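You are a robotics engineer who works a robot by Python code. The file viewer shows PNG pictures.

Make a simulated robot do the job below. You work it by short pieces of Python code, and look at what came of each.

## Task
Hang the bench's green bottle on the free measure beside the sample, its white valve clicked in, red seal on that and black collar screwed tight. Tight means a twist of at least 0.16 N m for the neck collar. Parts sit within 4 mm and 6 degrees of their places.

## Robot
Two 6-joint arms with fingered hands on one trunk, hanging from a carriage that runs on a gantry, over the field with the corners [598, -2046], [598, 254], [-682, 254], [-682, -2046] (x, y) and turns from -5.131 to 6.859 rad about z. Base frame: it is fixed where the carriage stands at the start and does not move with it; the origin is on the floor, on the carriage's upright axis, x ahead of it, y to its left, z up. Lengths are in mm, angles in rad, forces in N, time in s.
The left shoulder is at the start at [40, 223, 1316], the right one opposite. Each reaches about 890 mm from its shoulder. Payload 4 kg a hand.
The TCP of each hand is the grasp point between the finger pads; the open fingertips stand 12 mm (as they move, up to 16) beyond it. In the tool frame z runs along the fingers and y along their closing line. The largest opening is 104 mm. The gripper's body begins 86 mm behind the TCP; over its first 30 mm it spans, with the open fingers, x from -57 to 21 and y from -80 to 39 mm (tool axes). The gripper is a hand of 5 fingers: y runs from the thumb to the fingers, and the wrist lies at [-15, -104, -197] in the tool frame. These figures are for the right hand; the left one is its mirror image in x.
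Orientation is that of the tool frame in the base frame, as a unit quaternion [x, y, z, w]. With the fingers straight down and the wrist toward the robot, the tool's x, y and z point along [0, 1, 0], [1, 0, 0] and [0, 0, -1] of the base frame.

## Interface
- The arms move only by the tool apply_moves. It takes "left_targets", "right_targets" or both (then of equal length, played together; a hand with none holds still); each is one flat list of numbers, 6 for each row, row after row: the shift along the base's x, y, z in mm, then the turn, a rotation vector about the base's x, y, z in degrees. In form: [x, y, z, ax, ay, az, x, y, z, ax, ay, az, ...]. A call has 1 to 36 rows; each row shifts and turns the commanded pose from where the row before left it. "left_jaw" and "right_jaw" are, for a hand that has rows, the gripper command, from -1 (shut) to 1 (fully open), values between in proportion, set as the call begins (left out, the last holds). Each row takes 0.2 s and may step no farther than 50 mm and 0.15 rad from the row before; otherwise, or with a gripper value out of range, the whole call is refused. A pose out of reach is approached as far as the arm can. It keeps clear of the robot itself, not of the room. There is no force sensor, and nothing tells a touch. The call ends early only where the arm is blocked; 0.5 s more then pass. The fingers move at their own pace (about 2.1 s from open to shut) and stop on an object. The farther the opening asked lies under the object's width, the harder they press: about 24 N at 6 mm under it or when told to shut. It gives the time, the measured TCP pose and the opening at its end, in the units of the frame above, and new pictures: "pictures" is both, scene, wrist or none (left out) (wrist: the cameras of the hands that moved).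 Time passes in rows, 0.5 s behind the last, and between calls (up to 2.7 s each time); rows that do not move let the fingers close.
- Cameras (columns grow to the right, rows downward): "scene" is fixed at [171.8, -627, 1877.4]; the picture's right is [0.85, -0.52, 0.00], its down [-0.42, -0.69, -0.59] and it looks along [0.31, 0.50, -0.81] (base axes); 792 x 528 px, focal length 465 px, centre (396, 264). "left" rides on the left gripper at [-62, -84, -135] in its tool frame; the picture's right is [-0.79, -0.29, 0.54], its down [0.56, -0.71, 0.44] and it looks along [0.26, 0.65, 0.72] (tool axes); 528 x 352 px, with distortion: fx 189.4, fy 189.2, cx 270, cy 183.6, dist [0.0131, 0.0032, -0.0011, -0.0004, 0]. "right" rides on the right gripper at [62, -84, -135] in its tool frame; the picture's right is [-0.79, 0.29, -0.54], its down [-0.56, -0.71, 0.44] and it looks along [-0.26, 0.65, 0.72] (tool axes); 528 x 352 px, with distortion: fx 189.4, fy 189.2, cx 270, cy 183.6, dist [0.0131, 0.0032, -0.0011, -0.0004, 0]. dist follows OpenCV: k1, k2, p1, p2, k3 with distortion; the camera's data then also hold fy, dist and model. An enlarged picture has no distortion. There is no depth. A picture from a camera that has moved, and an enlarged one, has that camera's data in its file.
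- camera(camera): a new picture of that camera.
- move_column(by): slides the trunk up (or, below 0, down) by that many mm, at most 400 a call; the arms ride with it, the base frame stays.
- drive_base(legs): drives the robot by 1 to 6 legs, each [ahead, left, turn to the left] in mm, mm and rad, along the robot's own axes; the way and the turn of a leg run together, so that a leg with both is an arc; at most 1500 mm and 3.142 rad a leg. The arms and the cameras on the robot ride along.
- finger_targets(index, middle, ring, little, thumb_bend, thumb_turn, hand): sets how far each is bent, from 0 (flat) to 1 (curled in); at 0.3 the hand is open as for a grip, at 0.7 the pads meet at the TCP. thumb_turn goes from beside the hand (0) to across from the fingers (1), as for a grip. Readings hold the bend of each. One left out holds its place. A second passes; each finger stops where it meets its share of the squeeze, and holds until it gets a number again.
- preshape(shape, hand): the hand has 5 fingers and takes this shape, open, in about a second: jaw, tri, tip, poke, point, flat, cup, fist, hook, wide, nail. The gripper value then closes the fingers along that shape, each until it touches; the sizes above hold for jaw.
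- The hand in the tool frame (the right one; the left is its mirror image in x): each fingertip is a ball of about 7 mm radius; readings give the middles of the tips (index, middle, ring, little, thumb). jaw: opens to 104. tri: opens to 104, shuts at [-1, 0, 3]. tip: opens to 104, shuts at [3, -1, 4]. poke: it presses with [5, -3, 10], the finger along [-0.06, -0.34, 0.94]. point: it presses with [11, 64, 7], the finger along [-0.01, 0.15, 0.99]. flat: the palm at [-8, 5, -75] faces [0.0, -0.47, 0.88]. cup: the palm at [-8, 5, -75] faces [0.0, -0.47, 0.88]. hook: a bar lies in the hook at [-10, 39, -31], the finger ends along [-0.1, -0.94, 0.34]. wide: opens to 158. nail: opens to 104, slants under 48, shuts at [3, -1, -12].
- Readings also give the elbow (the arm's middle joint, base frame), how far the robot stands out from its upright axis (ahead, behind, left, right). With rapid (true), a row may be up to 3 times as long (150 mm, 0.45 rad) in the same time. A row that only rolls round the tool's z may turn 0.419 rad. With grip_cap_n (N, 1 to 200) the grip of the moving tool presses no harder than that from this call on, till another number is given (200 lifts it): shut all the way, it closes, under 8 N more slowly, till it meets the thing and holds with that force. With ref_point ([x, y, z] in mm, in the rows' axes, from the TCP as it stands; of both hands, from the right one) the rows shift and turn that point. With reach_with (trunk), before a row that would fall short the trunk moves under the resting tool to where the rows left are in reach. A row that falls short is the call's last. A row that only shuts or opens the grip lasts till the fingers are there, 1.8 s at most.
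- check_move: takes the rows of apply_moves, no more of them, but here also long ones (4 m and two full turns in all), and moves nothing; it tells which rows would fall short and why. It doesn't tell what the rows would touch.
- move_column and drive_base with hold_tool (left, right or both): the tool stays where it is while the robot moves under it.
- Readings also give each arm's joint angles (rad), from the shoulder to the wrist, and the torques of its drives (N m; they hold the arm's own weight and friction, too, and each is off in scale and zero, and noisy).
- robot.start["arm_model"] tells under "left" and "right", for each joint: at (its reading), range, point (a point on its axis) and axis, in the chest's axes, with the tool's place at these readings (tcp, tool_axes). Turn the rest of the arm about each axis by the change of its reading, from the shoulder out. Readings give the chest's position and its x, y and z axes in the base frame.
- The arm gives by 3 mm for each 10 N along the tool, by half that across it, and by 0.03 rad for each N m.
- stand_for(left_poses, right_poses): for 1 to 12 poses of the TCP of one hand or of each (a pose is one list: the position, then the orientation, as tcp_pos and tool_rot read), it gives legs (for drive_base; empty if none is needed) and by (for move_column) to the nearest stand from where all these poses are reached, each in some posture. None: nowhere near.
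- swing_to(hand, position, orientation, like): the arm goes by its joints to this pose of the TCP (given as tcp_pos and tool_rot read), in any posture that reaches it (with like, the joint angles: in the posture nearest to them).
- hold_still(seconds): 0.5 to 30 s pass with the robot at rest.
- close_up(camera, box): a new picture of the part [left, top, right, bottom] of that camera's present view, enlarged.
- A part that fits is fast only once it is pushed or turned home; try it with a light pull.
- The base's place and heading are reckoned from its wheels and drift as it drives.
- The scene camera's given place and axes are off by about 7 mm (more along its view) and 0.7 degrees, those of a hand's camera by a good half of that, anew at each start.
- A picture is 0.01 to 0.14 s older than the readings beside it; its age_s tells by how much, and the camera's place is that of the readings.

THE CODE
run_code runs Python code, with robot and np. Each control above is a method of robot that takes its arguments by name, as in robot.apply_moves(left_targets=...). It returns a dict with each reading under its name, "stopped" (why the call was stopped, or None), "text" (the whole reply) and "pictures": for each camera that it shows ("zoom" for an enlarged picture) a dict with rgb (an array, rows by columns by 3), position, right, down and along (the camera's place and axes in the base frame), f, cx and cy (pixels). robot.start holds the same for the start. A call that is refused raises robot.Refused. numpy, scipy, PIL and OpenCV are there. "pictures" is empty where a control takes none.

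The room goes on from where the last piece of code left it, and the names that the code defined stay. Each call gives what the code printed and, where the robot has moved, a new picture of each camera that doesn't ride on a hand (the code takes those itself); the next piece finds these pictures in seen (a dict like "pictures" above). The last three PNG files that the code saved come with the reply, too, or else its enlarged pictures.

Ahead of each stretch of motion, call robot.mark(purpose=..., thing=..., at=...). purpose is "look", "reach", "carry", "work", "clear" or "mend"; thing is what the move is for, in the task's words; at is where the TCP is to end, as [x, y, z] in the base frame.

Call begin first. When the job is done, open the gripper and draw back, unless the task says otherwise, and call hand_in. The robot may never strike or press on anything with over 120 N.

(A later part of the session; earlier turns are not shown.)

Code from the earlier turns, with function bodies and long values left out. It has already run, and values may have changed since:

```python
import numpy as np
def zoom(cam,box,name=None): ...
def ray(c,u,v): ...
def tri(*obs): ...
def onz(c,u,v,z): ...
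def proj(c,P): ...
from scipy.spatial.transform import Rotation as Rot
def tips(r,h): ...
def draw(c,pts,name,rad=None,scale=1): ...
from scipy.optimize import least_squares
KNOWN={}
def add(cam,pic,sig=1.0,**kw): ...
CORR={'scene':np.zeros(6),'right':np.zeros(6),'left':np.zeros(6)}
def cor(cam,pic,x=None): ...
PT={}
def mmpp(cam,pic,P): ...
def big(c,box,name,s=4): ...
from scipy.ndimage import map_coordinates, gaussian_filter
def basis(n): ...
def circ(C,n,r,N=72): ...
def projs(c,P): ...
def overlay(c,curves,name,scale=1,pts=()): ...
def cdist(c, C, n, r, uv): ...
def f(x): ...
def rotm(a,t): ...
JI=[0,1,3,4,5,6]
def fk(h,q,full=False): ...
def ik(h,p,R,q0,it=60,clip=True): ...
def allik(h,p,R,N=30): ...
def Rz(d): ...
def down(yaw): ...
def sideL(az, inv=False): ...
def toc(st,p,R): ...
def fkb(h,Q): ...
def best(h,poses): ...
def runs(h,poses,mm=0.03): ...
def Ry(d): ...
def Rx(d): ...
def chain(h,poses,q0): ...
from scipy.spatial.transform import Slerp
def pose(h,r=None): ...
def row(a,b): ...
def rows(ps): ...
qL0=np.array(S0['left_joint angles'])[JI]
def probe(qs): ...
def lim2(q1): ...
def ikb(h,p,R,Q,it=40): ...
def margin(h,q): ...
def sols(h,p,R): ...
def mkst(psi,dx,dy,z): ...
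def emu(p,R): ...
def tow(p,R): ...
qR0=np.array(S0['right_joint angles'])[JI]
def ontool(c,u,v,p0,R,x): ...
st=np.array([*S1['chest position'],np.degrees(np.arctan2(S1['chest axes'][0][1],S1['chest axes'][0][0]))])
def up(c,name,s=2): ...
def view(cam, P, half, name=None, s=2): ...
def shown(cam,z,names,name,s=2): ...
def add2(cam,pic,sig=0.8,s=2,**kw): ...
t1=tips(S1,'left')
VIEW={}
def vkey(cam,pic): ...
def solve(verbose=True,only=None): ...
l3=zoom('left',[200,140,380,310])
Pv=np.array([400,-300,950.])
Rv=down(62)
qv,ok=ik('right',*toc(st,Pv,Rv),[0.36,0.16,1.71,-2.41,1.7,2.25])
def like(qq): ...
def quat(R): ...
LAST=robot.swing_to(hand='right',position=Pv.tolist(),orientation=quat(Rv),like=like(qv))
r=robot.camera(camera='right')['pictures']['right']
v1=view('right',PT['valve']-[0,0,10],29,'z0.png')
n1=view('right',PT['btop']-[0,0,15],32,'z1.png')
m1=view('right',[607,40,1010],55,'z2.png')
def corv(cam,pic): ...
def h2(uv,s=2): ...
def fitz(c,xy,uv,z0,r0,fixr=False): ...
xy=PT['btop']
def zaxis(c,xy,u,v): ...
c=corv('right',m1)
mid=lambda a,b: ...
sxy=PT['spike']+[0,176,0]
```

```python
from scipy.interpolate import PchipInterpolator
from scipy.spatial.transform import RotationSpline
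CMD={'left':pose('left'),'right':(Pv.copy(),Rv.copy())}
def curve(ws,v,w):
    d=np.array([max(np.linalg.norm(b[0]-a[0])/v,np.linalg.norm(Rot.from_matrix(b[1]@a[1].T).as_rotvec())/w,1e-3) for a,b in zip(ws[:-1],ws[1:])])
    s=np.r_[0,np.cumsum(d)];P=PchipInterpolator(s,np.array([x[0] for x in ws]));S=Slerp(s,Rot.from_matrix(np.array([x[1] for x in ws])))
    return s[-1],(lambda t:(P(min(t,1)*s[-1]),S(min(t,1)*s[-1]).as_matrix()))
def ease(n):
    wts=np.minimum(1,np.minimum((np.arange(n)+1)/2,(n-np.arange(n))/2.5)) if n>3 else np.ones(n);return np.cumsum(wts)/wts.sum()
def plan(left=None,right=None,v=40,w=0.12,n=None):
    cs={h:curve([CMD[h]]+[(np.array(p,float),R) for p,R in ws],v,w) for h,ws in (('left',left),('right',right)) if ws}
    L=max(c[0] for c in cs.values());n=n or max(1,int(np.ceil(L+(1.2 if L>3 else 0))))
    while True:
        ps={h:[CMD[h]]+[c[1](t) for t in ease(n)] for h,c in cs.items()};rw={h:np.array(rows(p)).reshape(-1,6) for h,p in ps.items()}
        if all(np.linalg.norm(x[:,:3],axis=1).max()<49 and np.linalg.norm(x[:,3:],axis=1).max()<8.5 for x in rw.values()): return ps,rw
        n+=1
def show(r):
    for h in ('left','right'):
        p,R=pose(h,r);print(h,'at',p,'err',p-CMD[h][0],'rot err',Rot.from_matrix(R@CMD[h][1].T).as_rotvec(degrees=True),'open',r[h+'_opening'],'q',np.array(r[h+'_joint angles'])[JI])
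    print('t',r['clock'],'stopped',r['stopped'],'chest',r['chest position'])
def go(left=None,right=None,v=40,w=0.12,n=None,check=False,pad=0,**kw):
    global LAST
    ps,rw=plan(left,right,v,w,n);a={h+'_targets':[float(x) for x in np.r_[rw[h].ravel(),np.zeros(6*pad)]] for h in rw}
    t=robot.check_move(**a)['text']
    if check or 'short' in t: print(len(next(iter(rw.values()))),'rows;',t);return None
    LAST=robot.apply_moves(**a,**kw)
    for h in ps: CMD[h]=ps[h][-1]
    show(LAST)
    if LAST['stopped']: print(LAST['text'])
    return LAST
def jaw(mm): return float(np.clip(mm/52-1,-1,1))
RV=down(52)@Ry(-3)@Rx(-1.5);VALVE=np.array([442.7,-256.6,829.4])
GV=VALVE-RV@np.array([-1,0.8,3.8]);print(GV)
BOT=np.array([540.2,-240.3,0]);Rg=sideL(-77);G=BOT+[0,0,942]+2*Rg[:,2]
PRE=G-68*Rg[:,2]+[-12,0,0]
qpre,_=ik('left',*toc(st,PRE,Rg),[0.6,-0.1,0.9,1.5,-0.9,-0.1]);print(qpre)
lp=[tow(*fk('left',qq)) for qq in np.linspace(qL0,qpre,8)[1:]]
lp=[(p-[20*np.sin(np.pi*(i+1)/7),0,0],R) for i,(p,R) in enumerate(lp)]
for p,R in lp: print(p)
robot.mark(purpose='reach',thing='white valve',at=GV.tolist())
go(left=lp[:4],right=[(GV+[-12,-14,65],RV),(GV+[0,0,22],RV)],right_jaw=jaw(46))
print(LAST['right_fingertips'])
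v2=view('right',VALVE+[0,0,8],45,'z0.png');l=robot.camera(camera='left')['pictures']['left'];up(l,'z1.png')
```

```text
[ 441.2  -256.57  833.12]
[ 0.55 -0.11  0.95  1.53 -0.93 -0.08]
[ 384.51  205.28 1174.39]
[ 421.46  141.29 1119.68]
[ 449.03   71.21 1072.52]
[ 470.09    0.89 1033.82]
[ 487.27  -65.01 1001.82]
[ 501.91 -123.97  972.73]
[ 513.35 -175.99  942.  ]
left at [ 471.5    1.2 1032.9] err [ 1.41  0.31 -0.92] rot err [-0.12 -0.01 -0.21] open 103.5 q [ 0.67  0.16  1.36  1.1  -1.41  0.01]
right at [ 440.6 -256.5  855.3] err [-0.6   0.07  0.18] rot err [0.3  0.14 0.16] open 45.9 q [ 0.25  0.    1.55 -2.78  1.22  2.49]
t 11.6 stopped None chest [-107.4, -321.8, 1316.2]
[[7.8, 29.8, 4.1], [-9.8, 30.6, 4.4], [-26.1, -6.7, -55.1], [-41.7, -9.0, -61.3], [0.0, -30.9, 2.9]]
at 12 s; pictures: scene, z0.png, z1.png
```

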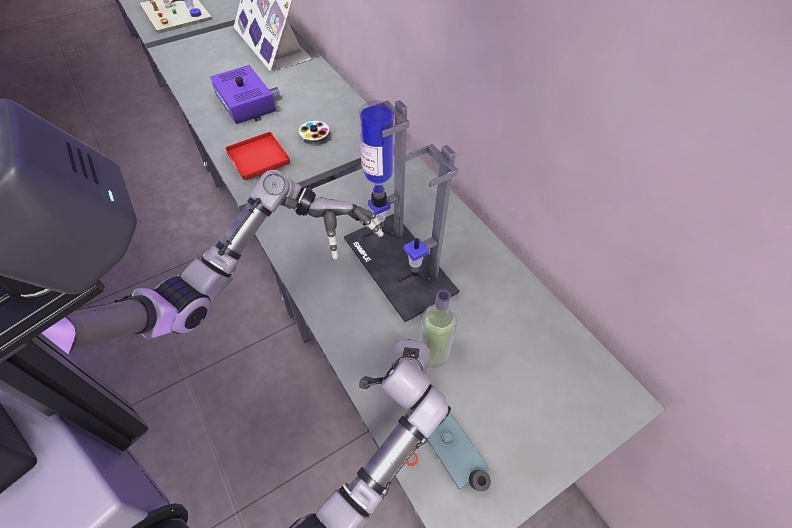

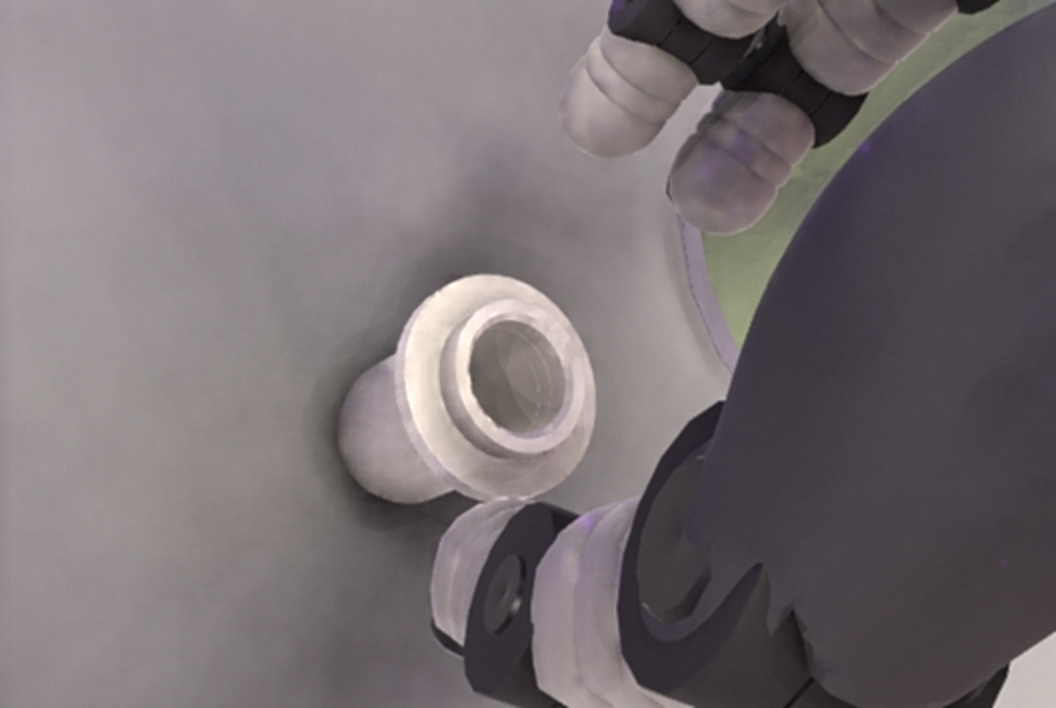

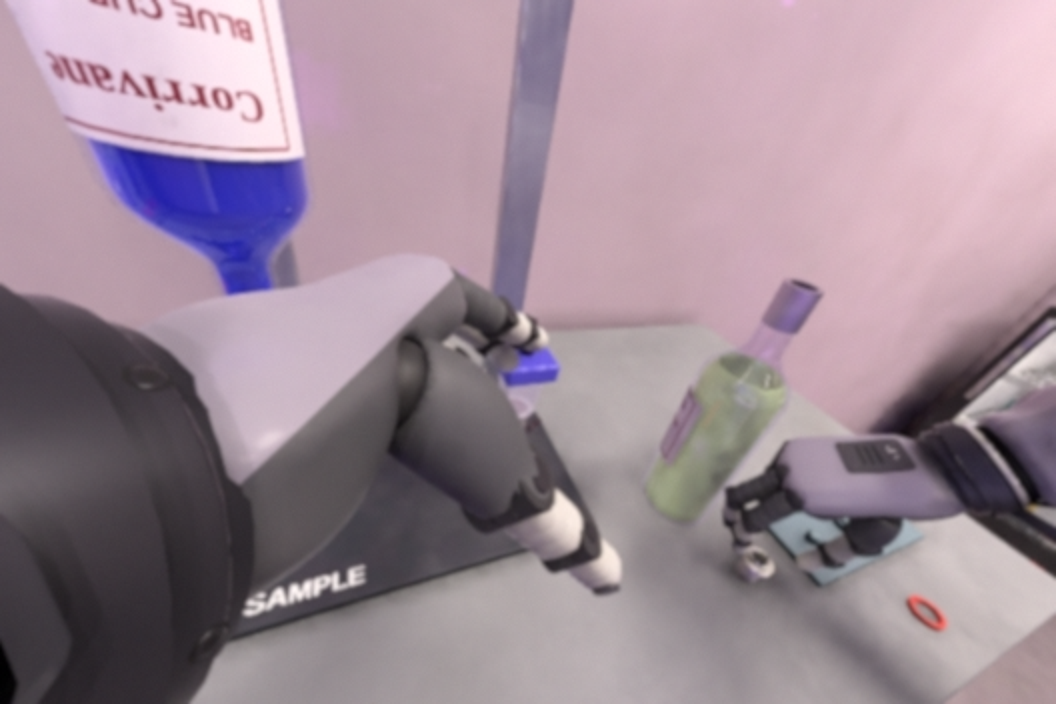

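```python
S3=LAST
l4=view('left',[480,-270,860],55,'z1.png');shown('left',l4,PT,'z1.png')
l5=view('left',PT['btop']-[0,0,15],30,'z2.png');shown('left',l5,['btop'],'z2.png')
c=cor('right',v2);print((projs(c,tips(S3,'right'))+.5)*2,(proj(c,PT['valve'])+.5)*2)
def valve_curves(F,n=(0,0,1)):
    n=np.array(n,float);return [circ(F+n,n,14.5),circ(F+5*n,n,9.5),circ(F+5*n,n,7.25),circ(F-25.1*n,n,9.7)]
overlay(c,valve_curves(VALVE),'z0.png',2,tips(S3,'right'))
```

```text
collar 1023 307; pc1 566 395; pc2 761 610; pc4 880 282; peg1 729 452; peg2 842 405; sc1 35 429; valve 564 527; 
btop 606 253; 
[[ 605.7   106.35]
 [ 711.76  175.88]
 [1140.98  355.85]
 [1319.29  448.29]
 [ 496.46  582.37]] [515.53 370.59]
at 12 s; pictures: z1.png, z2.png, z0.png
```

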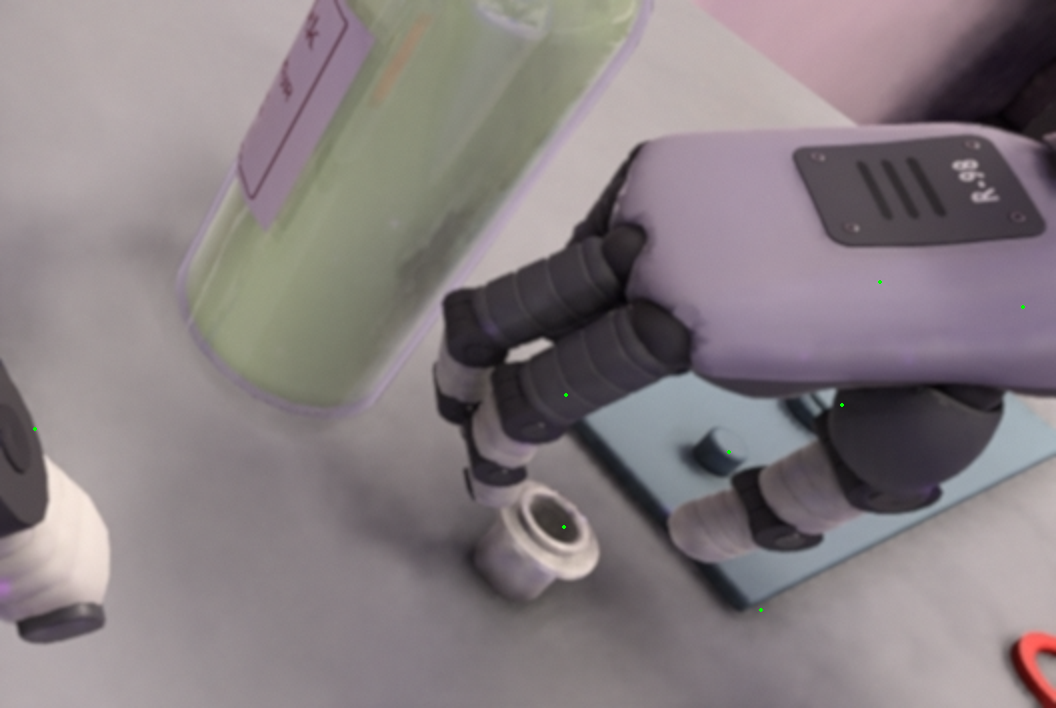

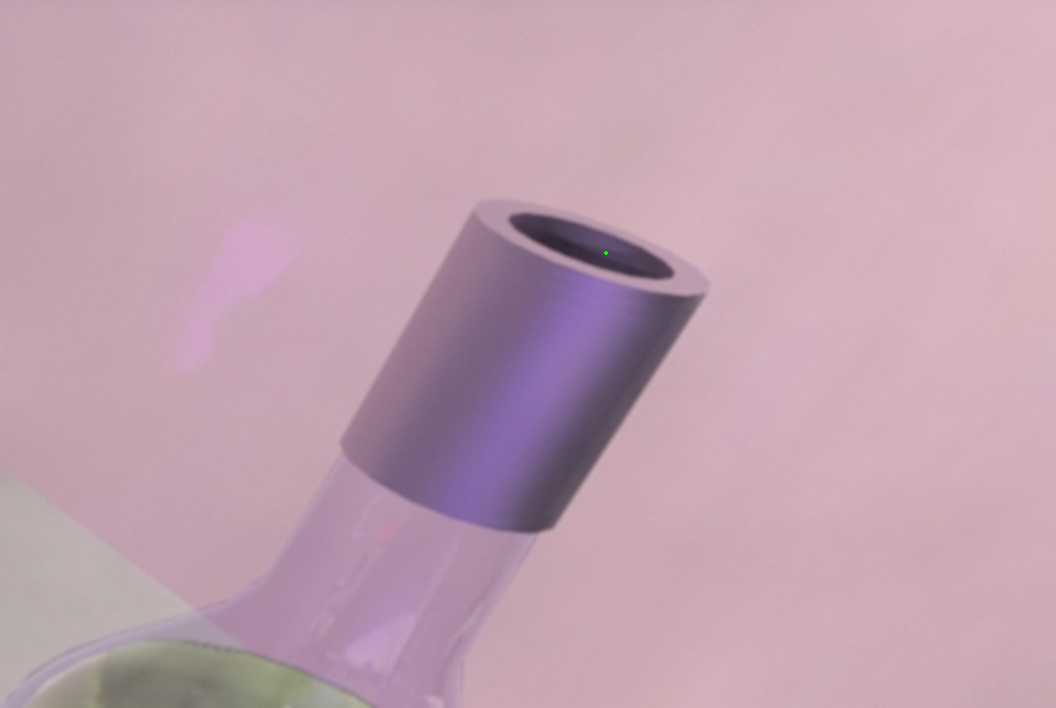

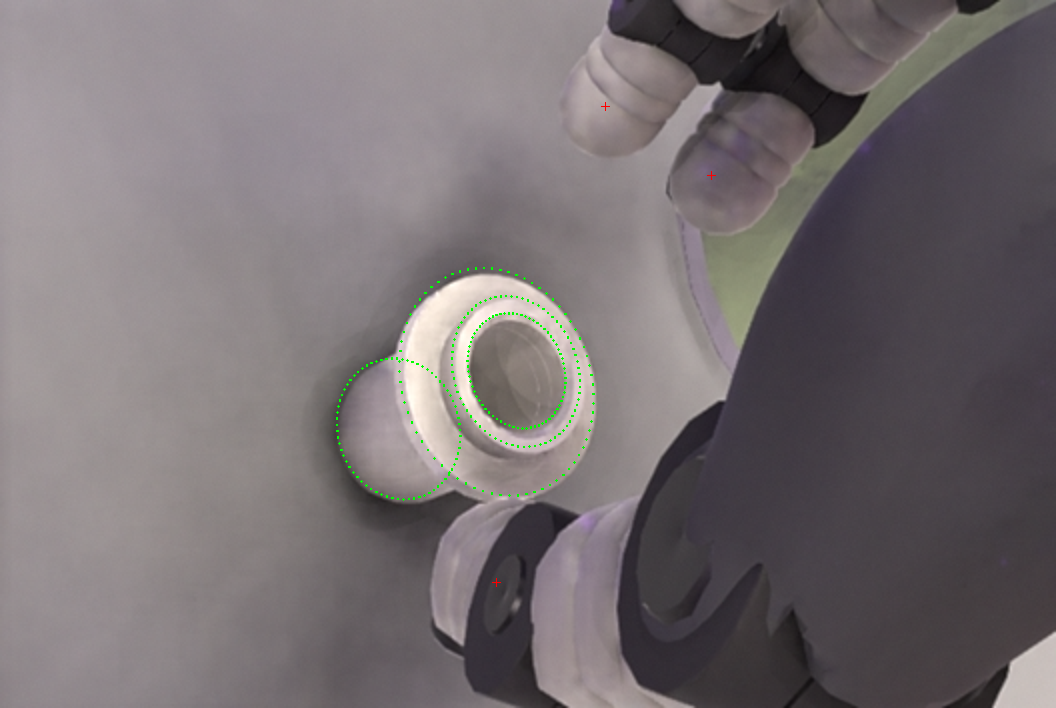

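```python
add2('right',v2,1.0,valve=(517,376));add2('left',l4,1.0,valve=(554,518),pc2=(743,601),peg1=(722,445));add2('left',l5,1.0,btop=(592,246))
t3=tips(S3,'right');KNOWN.update(ri3=t3[0],rm3=t3[1]);add2('right',v2,2.5,ri3=(611,106),rm3=(721,184))
solve(only=['valve','btop','spike','seal','collar','pc1','sc1'])
VALVE=PT['valve']-[0,0,4.9]
GV=VALVE-RV@np.array([-1,0.8,4.3])+[0.3,0,0];print(GV)
go(right=[(GV,RV)],n=3)
robot.mark(purpose='reach',thing='white valve',at=GV.tolist())
go(right=[(GV,RV)],n=1,right_jaw=-1,grip_cap_n=7)
print(LAST['right_fingertips'])
v3=view('right',VALVE-[0,0,5],36,'z0.png');l6=view('left',VALVE,32,'z1.png')
```

```text
scene [1.93, -5.56, 4.88, 0.44, 0.7, 0.09]
right [-0.15, 0.17, -1.69, 0.06, -0.29, -0.17]
left [-3.67, 0.34, -6.17, -0.75, 0.08, 0.06]
left [ 273.8  173.8 1367.1] [-0.38, -0.49, 0.01, 0.03, -0.01, -0.02]
left [ 371.2   66.9 1154.1] [0.28, 0.36, -0.31, -0.03, 0.03, 0.01]
left [ 509.2  362.1 1367.4] [-0.15, 0.14, 0.12, -0.01, -0.02, 0.01]
right [  93.4 -522.8 1475.2] [-0.03, -0.17, -0.12, 0.02, -0.0, 0.01]
right [ 132.2 -250.3 1477.1] [0.54, 0.2, 0.07, -0.01, 0.02, -0.01]
right [ 305.4 -344.6 1086.5] [-0.14, 0.35, -0.16, -0.01, -0.01, -0.0]
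right [ 333.5 -284.4  986.4] [-0.35, -0.37, 0.14, 0.01, -0.01, 0.0]
btop [540.4, -240.1, 1074.0]; collar [451.0, -539.8, 830.3]; pc1 [486.1, -326.1, 805.9]; sc1 [528.3, -124.6, 809.8]; seal [355.3, -419.1, 805.1]; spike [607.3, -45.5, 1013.0]; valve [442.9, -256.4, 833.0]
big scene rt [-6.31 -2.64]
[ 441.67 -256.4   832.36]
left at [ 471.1    1.6 1033. ] err [ 1.01  0.71 -0.82] rot err [ 0.09 -0.1  -0.16] open 103.5 q [ 0.67  0.16  1.36  1.1  -1.41  0.01]
right at [ 441.1 -257.2  833. ] err [-0.57 -0.8   0.64] rot err [0.2  0.18 0.15] open 45.9 q [ 0.24  0.    1.48 -2.77  1.15  2.46]
t 12.6 stopped None chest [-107.6, -321.7, 1316.2]
left at [ 471.2    1.6 1033. ] err [ 1.11  0.71 -0.82] rot err [ 0.09 -0.1  -0.16] open 103.5 q [ 0.67  0.16  1.36  1.1  -1.41  0.01]
right at [ 441.2 -257.1  833.5] err [-0.47 -0.7   1.14] rot err [0.3  0.14 0.16] open 21.2 q [ 0.24  0.    1.49 -2.77  1.15  2.46]
t 14.1 stopped None chest [-107.5, -321.7, 1316.1]
[[7.3, 15.8, 3.6], [-9.9, 17.2, 3.9], [-25.6, -6.9, -56.9], [-41.9, -8.9, -64.2], [-0.2, -21.8, 2.8]]
at 14 s; pictures: scene, z0.png, z1.png
```

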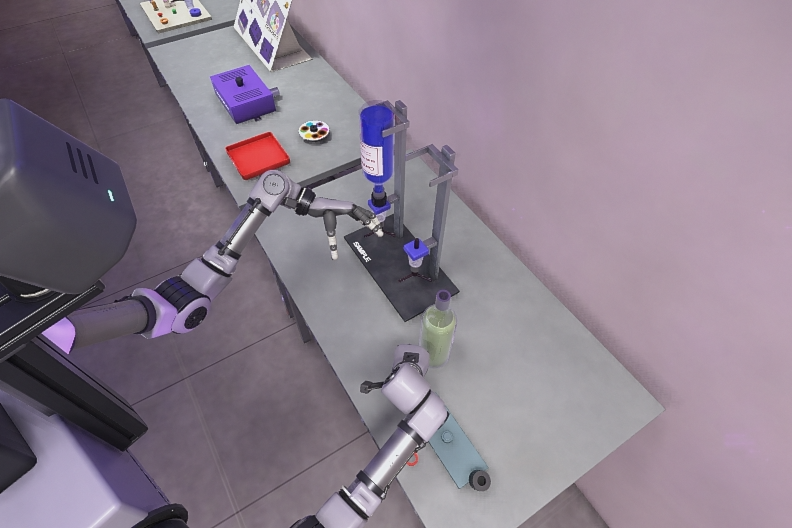

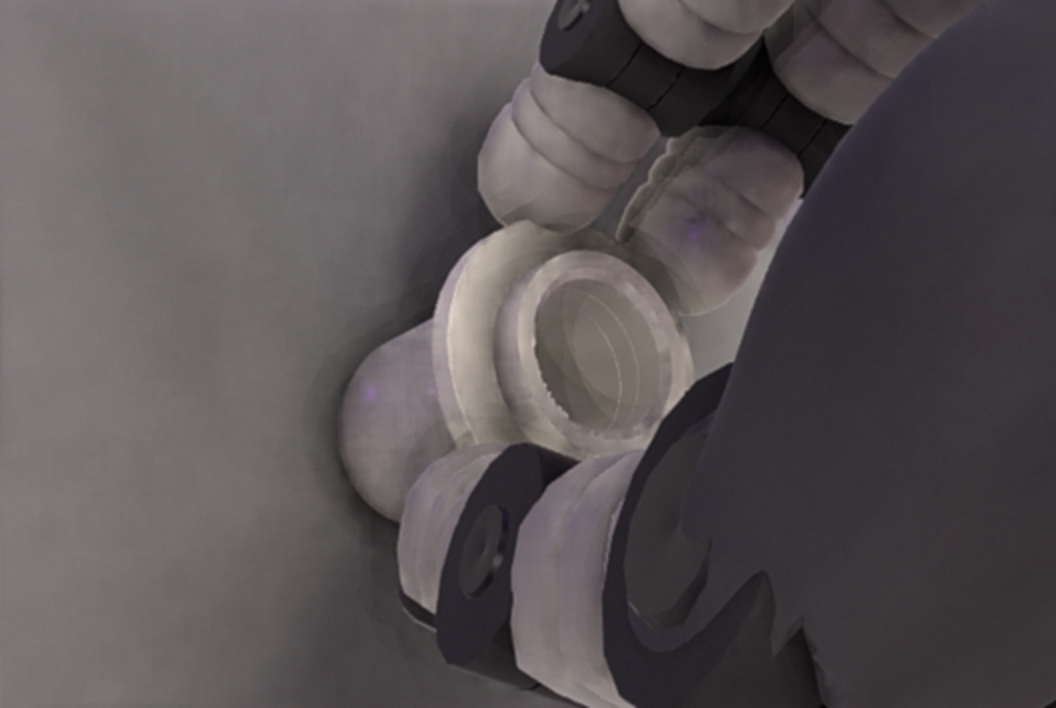

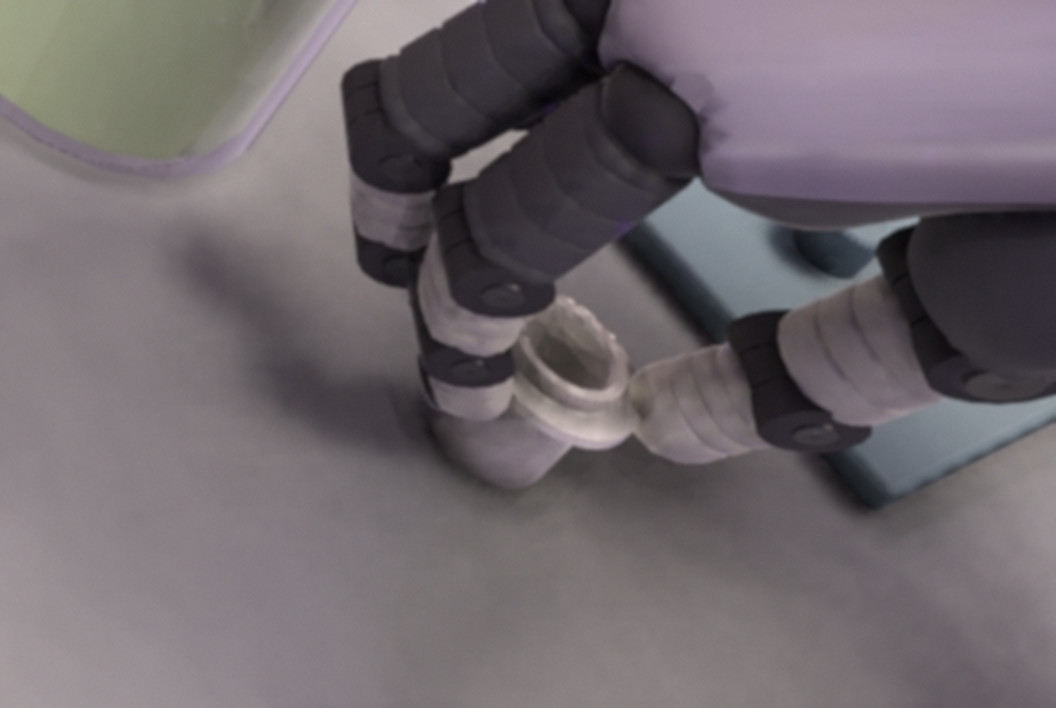

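```python
from scipy.spatial import cKDTree
def pixres(c,curve,uv):
    P=projs(c,curve);uv=np.array(uv,float);A=P;B=np.roll(P,-1,0);out=[]
    for x in uv:
        d=B-A;t=np.clip(((x-A)*d).sum(1)/(d*d).sum(1),0,1);e=x-(A+t[:,None]*d);i=np.argmin((e*e).sum(1))
        out.append((d[i,0]*e[i,1]-d[i,1]*e[i,0])/np.linalg.norm(d[i]))
    return np.array(out)
def sideres(c,F,n,r,uv):
    out=[]
    for u,v in uv:
        p,d=ray(c,u,v);w=np.cross(d,n);w/=np.linalg.norm(w);out.append((abs((F-p)@w)-r)*c['f']/((F-p)@c['along']))
    return np.array(out)
def fitax(items,F0,n0=(0,0,1),tilt=True,sp=30.,st_=0.3,zfix=None):
    # items: (cam, offset along axis or None for a side line, radius, points)
    a,b,n0=basis(n0)
    def un(x):
        n=n0+(x[3]*a+x[4]*b if tilt else 0);return np.array(F0)+x[:3],n/np.linalg.norm(n)
    def f(x):
        F,n=un(x);r=[sideres(c,F,n,rad,uv) if o is None else pixres(c,circ(F+o*n,n,rad,120),uv) for c,o,rad,uv in items]
        return np.concatenate(r+[x[:3]/np.array(sp),x[3:]/st_])
    s=least_squares(f,np.zeros(5),loss='soft_l1',x_scale=[1,1,1,.03,.03]);F,n=un(s.x)
    sd=np.sqrt(np.diag(np.linalg.inv(s.jac.T@s.jac)))
    print('F',F,'tilt deg',np.degrees(n[:2]),'rms px',round(float(np.sqrt(np.mean(s.fun[:-5]**2))),2),'sd',sd[:3],np.degrees(sd[3:]));return F,n
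S4=LAST;c=corv('right',v3);cl=cor('left',l6,CORR['left']+VIEW[vkey('left',l4)])
F,n=fitax([(c,5,9.5,h2([(586,251),(519,335),(535,280),(660,290),(545,415)])),(c,5,7.25,h2([(586,279),(535,340),(670,370),(618,431),(645,305),(560,405)])),
 (c,1,14.5,h2([(447,330),(470,265),(520,222),(470,430)])),(c,-25.1,9.7,h2([(340,425),(362,365),(360,490),(395,520)])),(c,None,9.7,h2([(430,320),(395,336)])),
 (cl,5,7.25,h2([(598,389),(613,365),(560,380)])),(cl,-25.1,9.7,h2([(510,488),(460,468),(435,430)])),(cl,None,9.7,h2([(565,455),(545,474)]))],VALVE)
overlay(c,valve_curves(F,n),'z0.png',2);overlay(cl,valve_curves(F,n),'z1.png',2)
p,R=pose('right');print('in tool',R.T@(F-p),R.T@n)
```

```text
F [ 442.03 -259.1   828.86] tilt deg [ 1.17 -0.99] rms px 1.53 sd [0.2  0.11 0.29] [0.36 0.4 ]
in tool [-1.66 -1.21  4.69] [-0.07  0.03 -1.  ]
at 14 s; pictures: z0.png, z1.png
```

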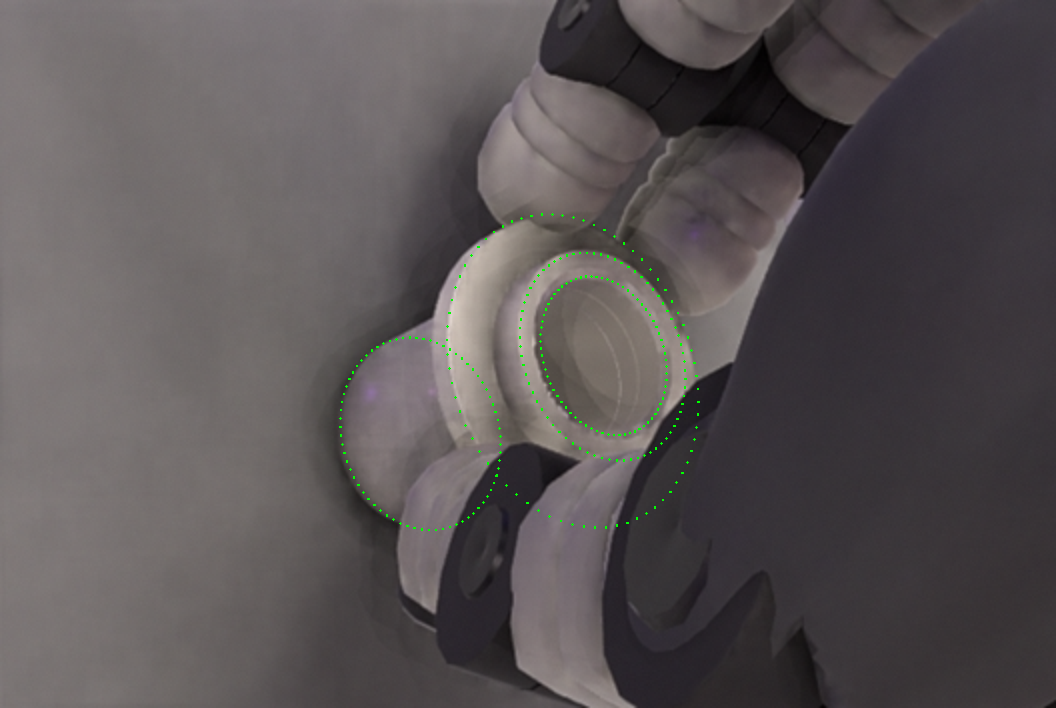

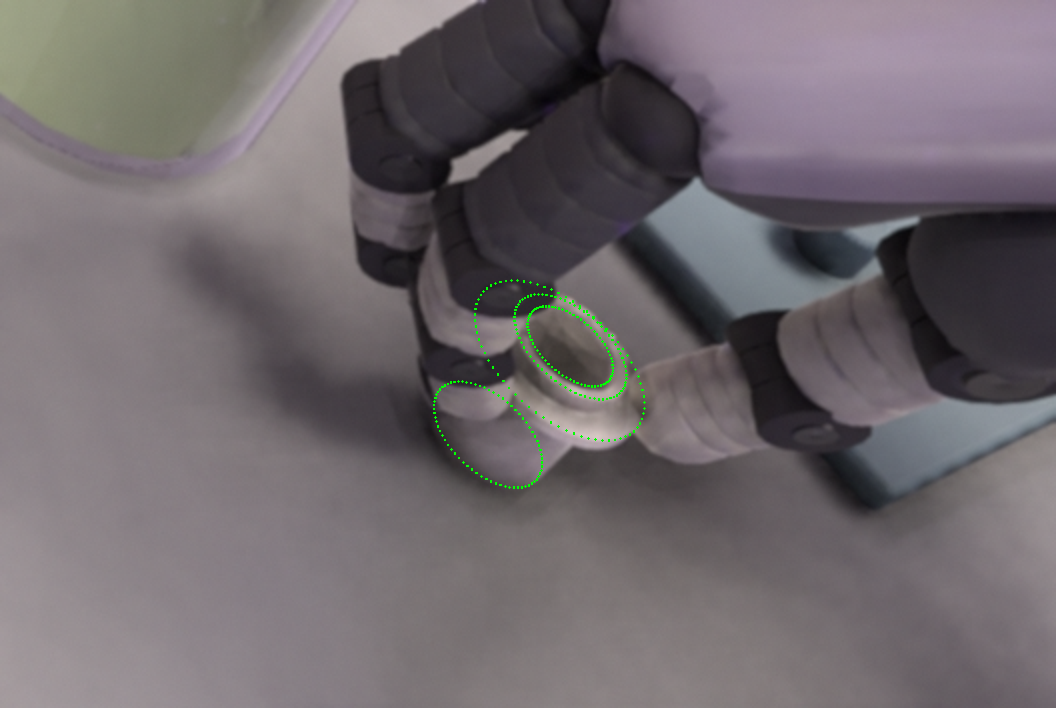

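```python
p,R=pose('right');VT=R.T@(F-p);VN=R.T@n     # valve in the right tool frame
def upright(yaw,nt):
    R=down(yaw);a=R@nt;ax=np.cross(a,[0,0,1]);return Rot.from_rotvec(ax/np.linalg.norm(ax)*np.arcsin(np.linalg.norm(ax))).as_matrix()@R
BOT=np.array([540.4,-240.1,0]);G=BOT+[0,0,942]+2*Rg[:,2]+0.5*Rg[:,1]
qg,_=ik('left',*toc(st,G,Rg),qpre);_,_,Pj,Aj=fk('left',qg,True);print(qg,margin('left',qg));print([tow(x,np.eye(3))[0] for x in Pj],'j6 axis',Rz(st[3])@Aj[4])
RI=upright(85,VN);HOV=BOT+[0,0,1074+25+14]-RI@VT;print(HOV)
rp=[(GV+[-6,-8,60],RV),(np.array([436,-278,1010.]),upright(65,VN)),(np.array([470,-268,1115.]),upright(78,VN)),(HOV,RI)]
lpp=[lp[4],lp[5],(G-62*Rg[:,2]+[-6,0,0],Rg),(G-35*Rg[:,2],Rg),(G,Rg)]
ps,rw=plan(lpp,rp,v=30)
for a,b in zip(ps['left'],ps['right']): print(a[0],b[0])
go(lpp,rp,v=30,check=True)
```

```text
[ 0.66 -0.21  0.74  1.55 -0.85 -0.22] 0.09584397441330217
[array([-113.46, -164.05, 1316.4 ]), array([-134.  ,  -96.51, 1316.4 ]), array([ 106.29,  -98.72, 1068.24]), array([ 198.71,  -91.11, 1022.52]), array([395.14, -73.19, 926.99]), array([ 437.29, -108.61,  927.01])] j6 axis [0.14 0.17 0.98]
[ 538.5  -238.85 1117.59]
[ 470.09    0.89 1033.82] [ 441.67 -256.4   832.36]
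[ 472.61   -8.58 1029.26] [ 439.71 -258.36  846.49]
[ 477.6   -27.52 1020.09] [ 436.42 -262.16  874.79]
[ 482.52  -46.46 1010.88] [ 435.67 -265.84  903.21]
[ 487.37  -65.39 1001.63] [ 435.71 -270.12  931.88]
[491.98 -84.4  992.37] [ 435.78 -274.27  960.6 ]
[ 496.5  -103.41  983.06] [ 435.89 -277.22  989.1 ]
[ 501.42 -122.21  973.63] [ 436.25 -277.94 1017.49]
[ 506.88 -140.53  962.18] [ 440.78 -276.72 1051.5 ]
[ 512.84 -158.55  949.75] [ 449.84 -274.15 1085.5 ]
[ 519.59 -176.93  942.36] [ 461.89 -270.55 1109.52]
[ 528.5  -196.19  942.  ] [ 476.45 -265.68 1115.68]
[ 536.03 -216.41  942.  ] [ 500.57 -255.58 1116.98]
[ 540.02 -233.28  942.  ] [ 525.25 -244.7  1117.52]
[ 541.34 -241.94  942.  ] [ 538.5  -238.85 1117.59]
14 rows; every row is in reach
left fingertips at the last pose, as now bent (base frame): [[599.0, -230.0, 952.0], [600.0, -231.0, 931.0], [599.0, -227.0, 910.0], [591.0, -210.0, 886.0], [485.0, -255.0, 941.0]]
right fingertips at the last pose, as now bent (base frame): [[533.0, -222.0, 1114.0], [550.0, -223.0, 1115.0], [559.0, -249.0, 1177.0], [575.0, -253.0, 1184.0], [537.0, -260.0, 1114.0]]
at 14 s; pictures: scene
```

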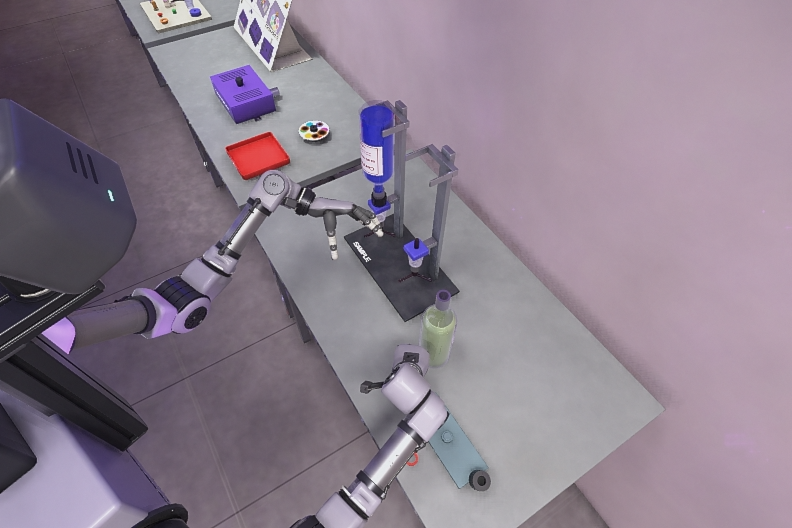

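```python
robot.mark(purpose='carry',thing='white valve',at=HOV.tolist())
go(lpp,rp,v=30)
print(LAST['right_fingertips']);S5=LAST
l=robot.camera(camera='left')['pictures']['left'];up(l,'z0.png')
n2=view('right',BOT+[0,0,1090],40,'z1.png');n3=view('left',BOT+[0,0,1085],52,'z2.png')
```

```text
left at [ 541.4 -241.3  940.5] err [ 0.06  0.64 -1.5 ] rot err [ 0.06 -0.05 -0.08] open 103.5 q [ 0.65 -0.21  0.74  1.54 -0.85 -0.21]
right at [ 538.7 -239.4 1117.3] err [ 0.2  -0.55 -0.29] rot err [-0.03 -0.06  0.18] open 17.3 q [ 0.96  0.08  1.16 -2.47  1.76  2.12]
t 17.5 stopped None chest [-107.5, -321.7, 1316.2]
[[7.5, 13.5, 4.1], [-10.3, 15.8, 4.0], [-27.6, -4.1, -65.5], [-43.6, -7.2, -70.2], [1.1, -18.5, 3.3]]
at 18 s; pictures: scene, z0.png, z1.png, z2.png
```

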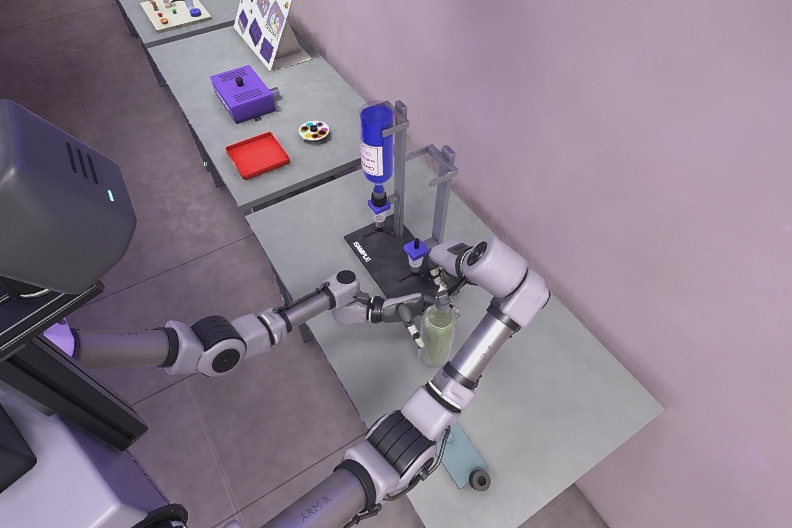

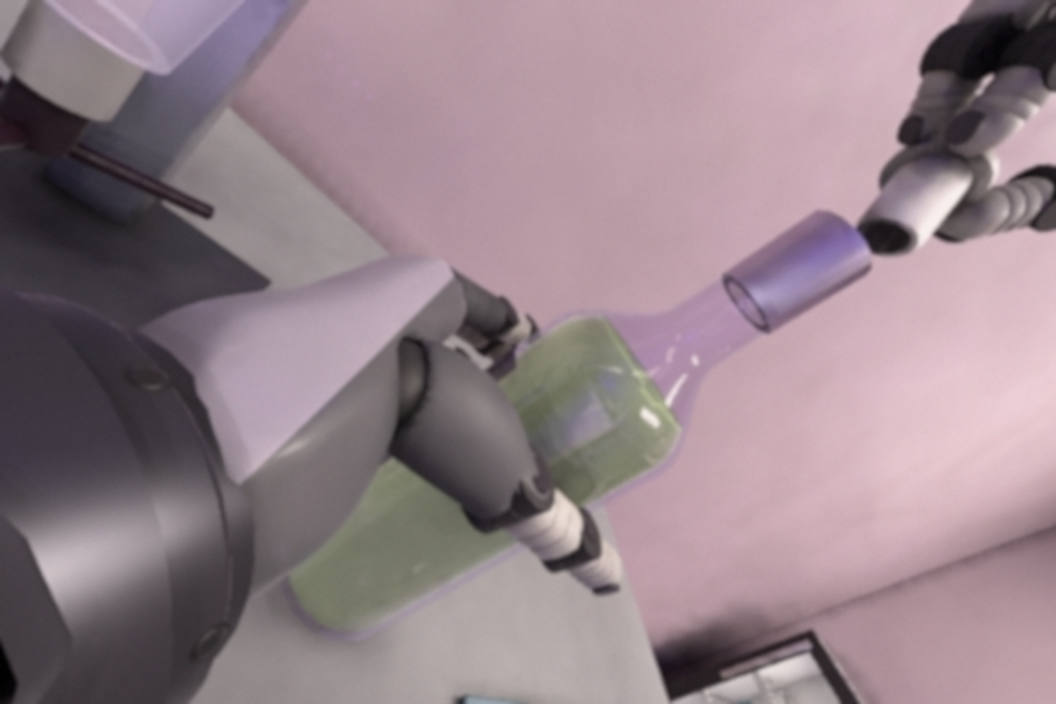

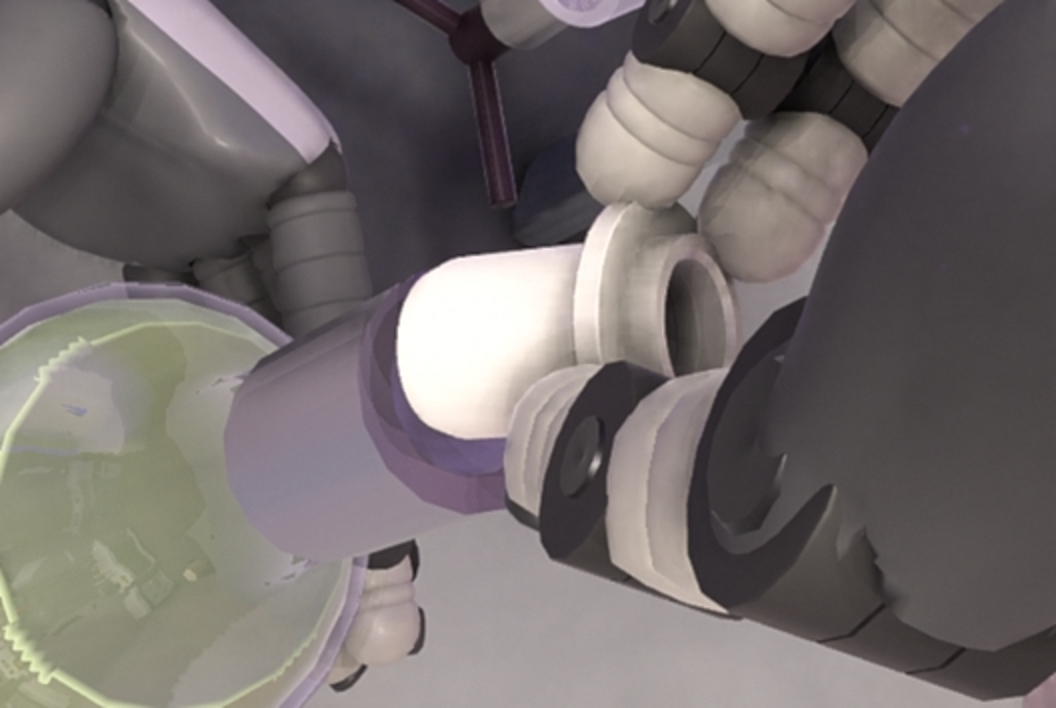

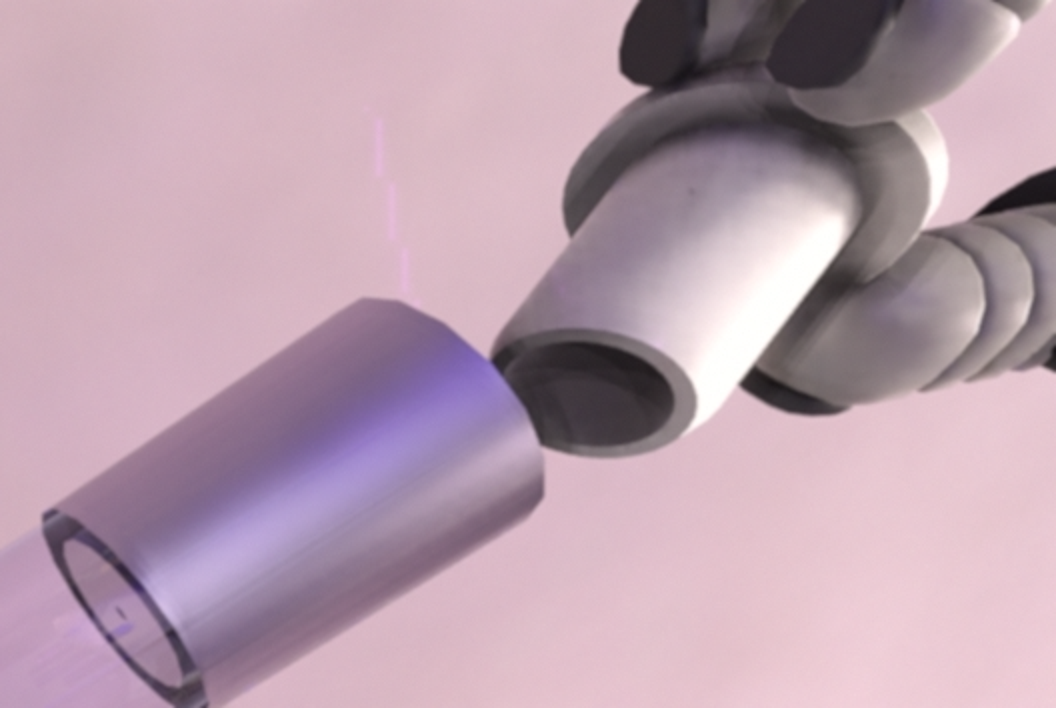

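```python
cr=cor('right',n2);cl=cor('left',n3)
# neck first, to tie the two cameras together
NK=lambda cr,cl:[(cr,0,14.6,h2([(360,370),(375,305),(385,465),(470,513),(420,498)])),(cr,None,14.6,h2([(300,335),(250,368),(350,554),(410,534)])),(cr,-35.5,14.6,h2([(225,440),(240,500),(280,550)])),
 (cl,0,14.6,h2([(400,300),(450,326),(500,375),(540,440),(544,490)])),(cl,None,14.6,h2([(330,318),(100,476),(500,535),(250,680)])),(cl,-35.5,14.6,h2([(44,530),(70,590),(130,670)]))]
Fn,nn=fitax(NK(cr,cl),BOT+[0,0,1074],tilt=False)
Fr,_=fitax(NK(cr,cl)[:3],BOT+[0,0,1074],tilt=False,sp=[5,5,.3]);Fl,_=fitax(NK(cr,cl)[3:],BOT+[0,0,1074],tilt=False,sp=[5,5,.3])
VI=lambda cr,cl:[(cr,5,7.25,h2([(688,257),(666,310),(722,310),(672,365),(728,355)])),(cr,1,14.5,h2([(598,300),(610,235),(603,355)])),(cr,-1,14.5,h2([(575,300),(590,235),(578,355)])),
 (cr,-25.1,9.7,h2([(397,345),(412,290),(412,405),(450,434)])),(cr,None,9.7,h2([(480,254),(570,243),(495,437)])),
 (cl,-25.1,7.25,h2([(580,341),(673,400),(600,446),(640,358),(650,432)])),(cl,-25.1,9.7,h2([(580,328),(697,400),(610,458),(660,350),(520,339)])),(cl,None,9.7,h2([(570,238),(520,310),(760,352),(840,245)])),(cl,-1,14.5,h2([(565,205),(600,140),(928,190),(905,255)]))]
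p,R=pose('right');F,n=fitax(VI(cr,cl),p+R@VT,(0,.3,1),st_=1)
print('in tool',R.T@(F-p),R.T@n,'tips',(tips(LAST,'right')[[0,1,4]]-F)@np.array(basis(n)).T)
nc=lambda F:[circ(F,[0,0,1],14.6),circ(F,[0,0,1],10.1),circ(F-[0,0,35.5],[0,0,1],14.6)]
overlay(cr,valve_curves(F,n)+nc(Fn),'z0.png',2);overlay(cl,valve_curves(F,n)+nc(Fn),'z1.png',2)
```

```text
F [ 541.2  -238.62 1072.82] tilt deg [0. 0.] rms px 1.61 sd [0.14 0.13 0.12] [17.19 17.19]
F [ 540.81 -238.9  1073.96] tilt deg [0. 0.] rms px 1.27 sd [0.2  0.18 0.3 ] [17.19 17.19]
F [ 542.7  -240.41 1073.79] tilt deg [0. 0.] rms px 1.21 sd [0.39 0.38 0.23] [17.19 17.19]
F [ 544.53 -238.94 1106.25] tilt deg [22.56  7.44] rms px 4.14 sd [0.19 0.33 0.31] [0.95 0.51]
in tool [-4.93  0.64 11.47] [-0.45  0.19 -0.87] tips [[-14.29  12.62   3.27]
 [  1.51  13.18  11.77]
 [ -9.3  -19.55   0.87]]
at 18 s; pictures: z0.png, z1.png
```

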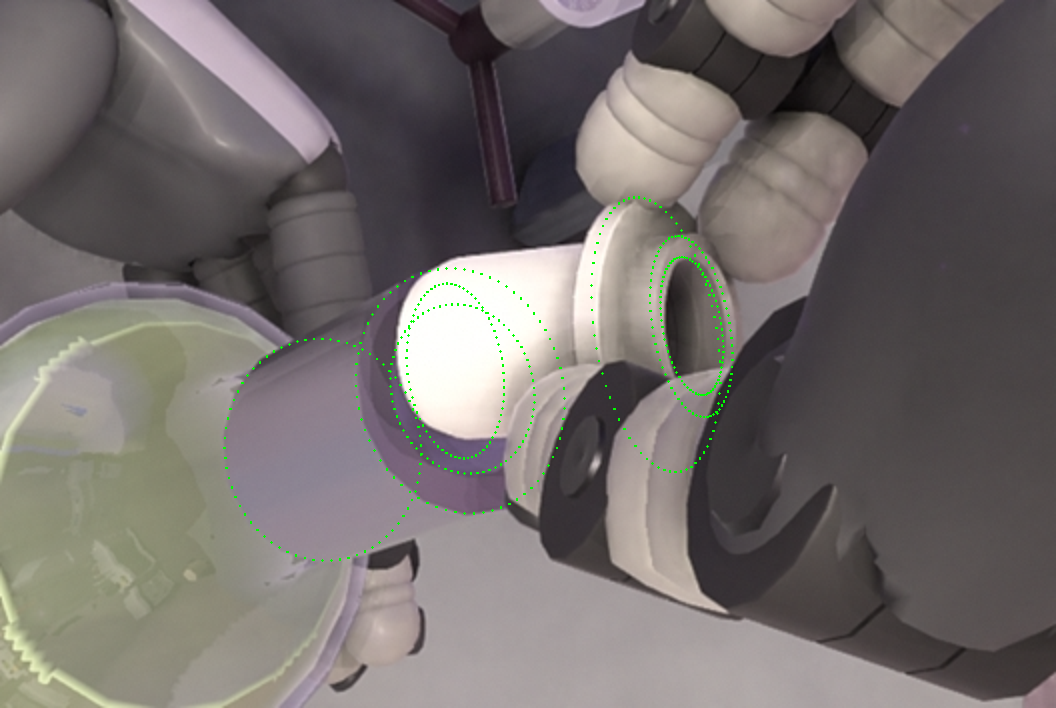

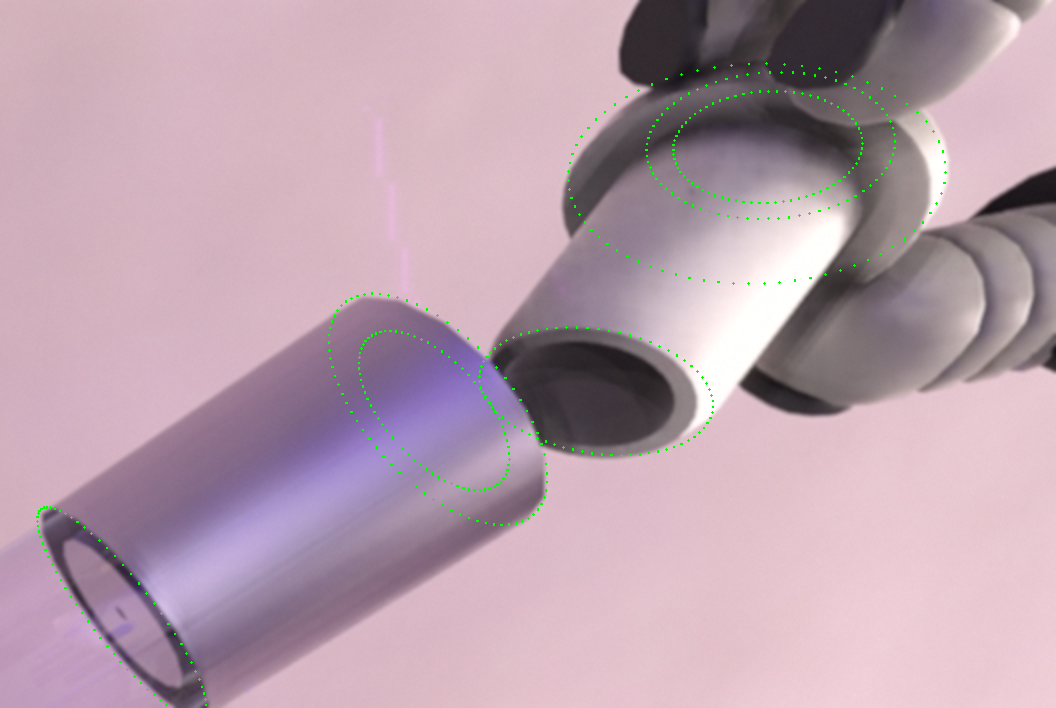

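```python
n2b=view('right',BOT+[0,0,1090],40);n3b=view('left',BOT+[0,0,1085],52)
overlay(cor('right',n2b),valve_curves(F,n),'z0.png',2);overlay(cor('left',n3b),valve_curves(F,n),'z1.png',2)
print(np.abs(gaussian_filter(n2b['rgb'].mean(2),1.5)-gaussian_filter(n2['rgb'].mean(2),1.5)).max(),LAST['right_bend'])
# reach for the tilted hand
p,R=pose('right');VT=R.T@(F-p);VN=R.T@n
for y in (45,55,65,75,85,95,105,115):
    Ry_=upright(y,VN);P=BOT+[0,0,1074+25]-Ry_@VT;print(y,sols('right',P,Ry_))
```

```text
6.714924525017381 [0.65, 0.64, 1.0, 1.0, 0.61, 1.0]
45 []
55 []
65 [([0.62, -0.0, 1.74, -2.81, 1.46, 2.26], 0.05)]
75 [([0.65, 0.06, 1.66, -2.61, 1.46, 2.13], 0.25)]
85 [([0.67, -0.2, 1.79, 0.4, -1.68, -1.08], 0.11), ([0.68, 0.11, 1.57, -2.43, 1.48, 1.98], 0.42)]
95 [([0.7, -0.11, 1.75, 0.61, -1.73, -1.15], 0.21), ([0.72, 0.14, 1.45, -2.28, 1.52, 1.82], 0.47)]
105 [([0.75, -0.04, 1.67, 0.8, -1.78, -1.24], 0.23), ([0.78, 0.16, 1.33, -2.17, 1.59, 1.64], 0.42)]
115 [([0.81, 0.01, 1.55, 0.95, -1.84, -1.36], 0.17), ([0.84, 0.16, 1.18, -2.1, 1.68, 1.47], 0.33)]
at 18 s; pictures: z0.png, z1.png
```

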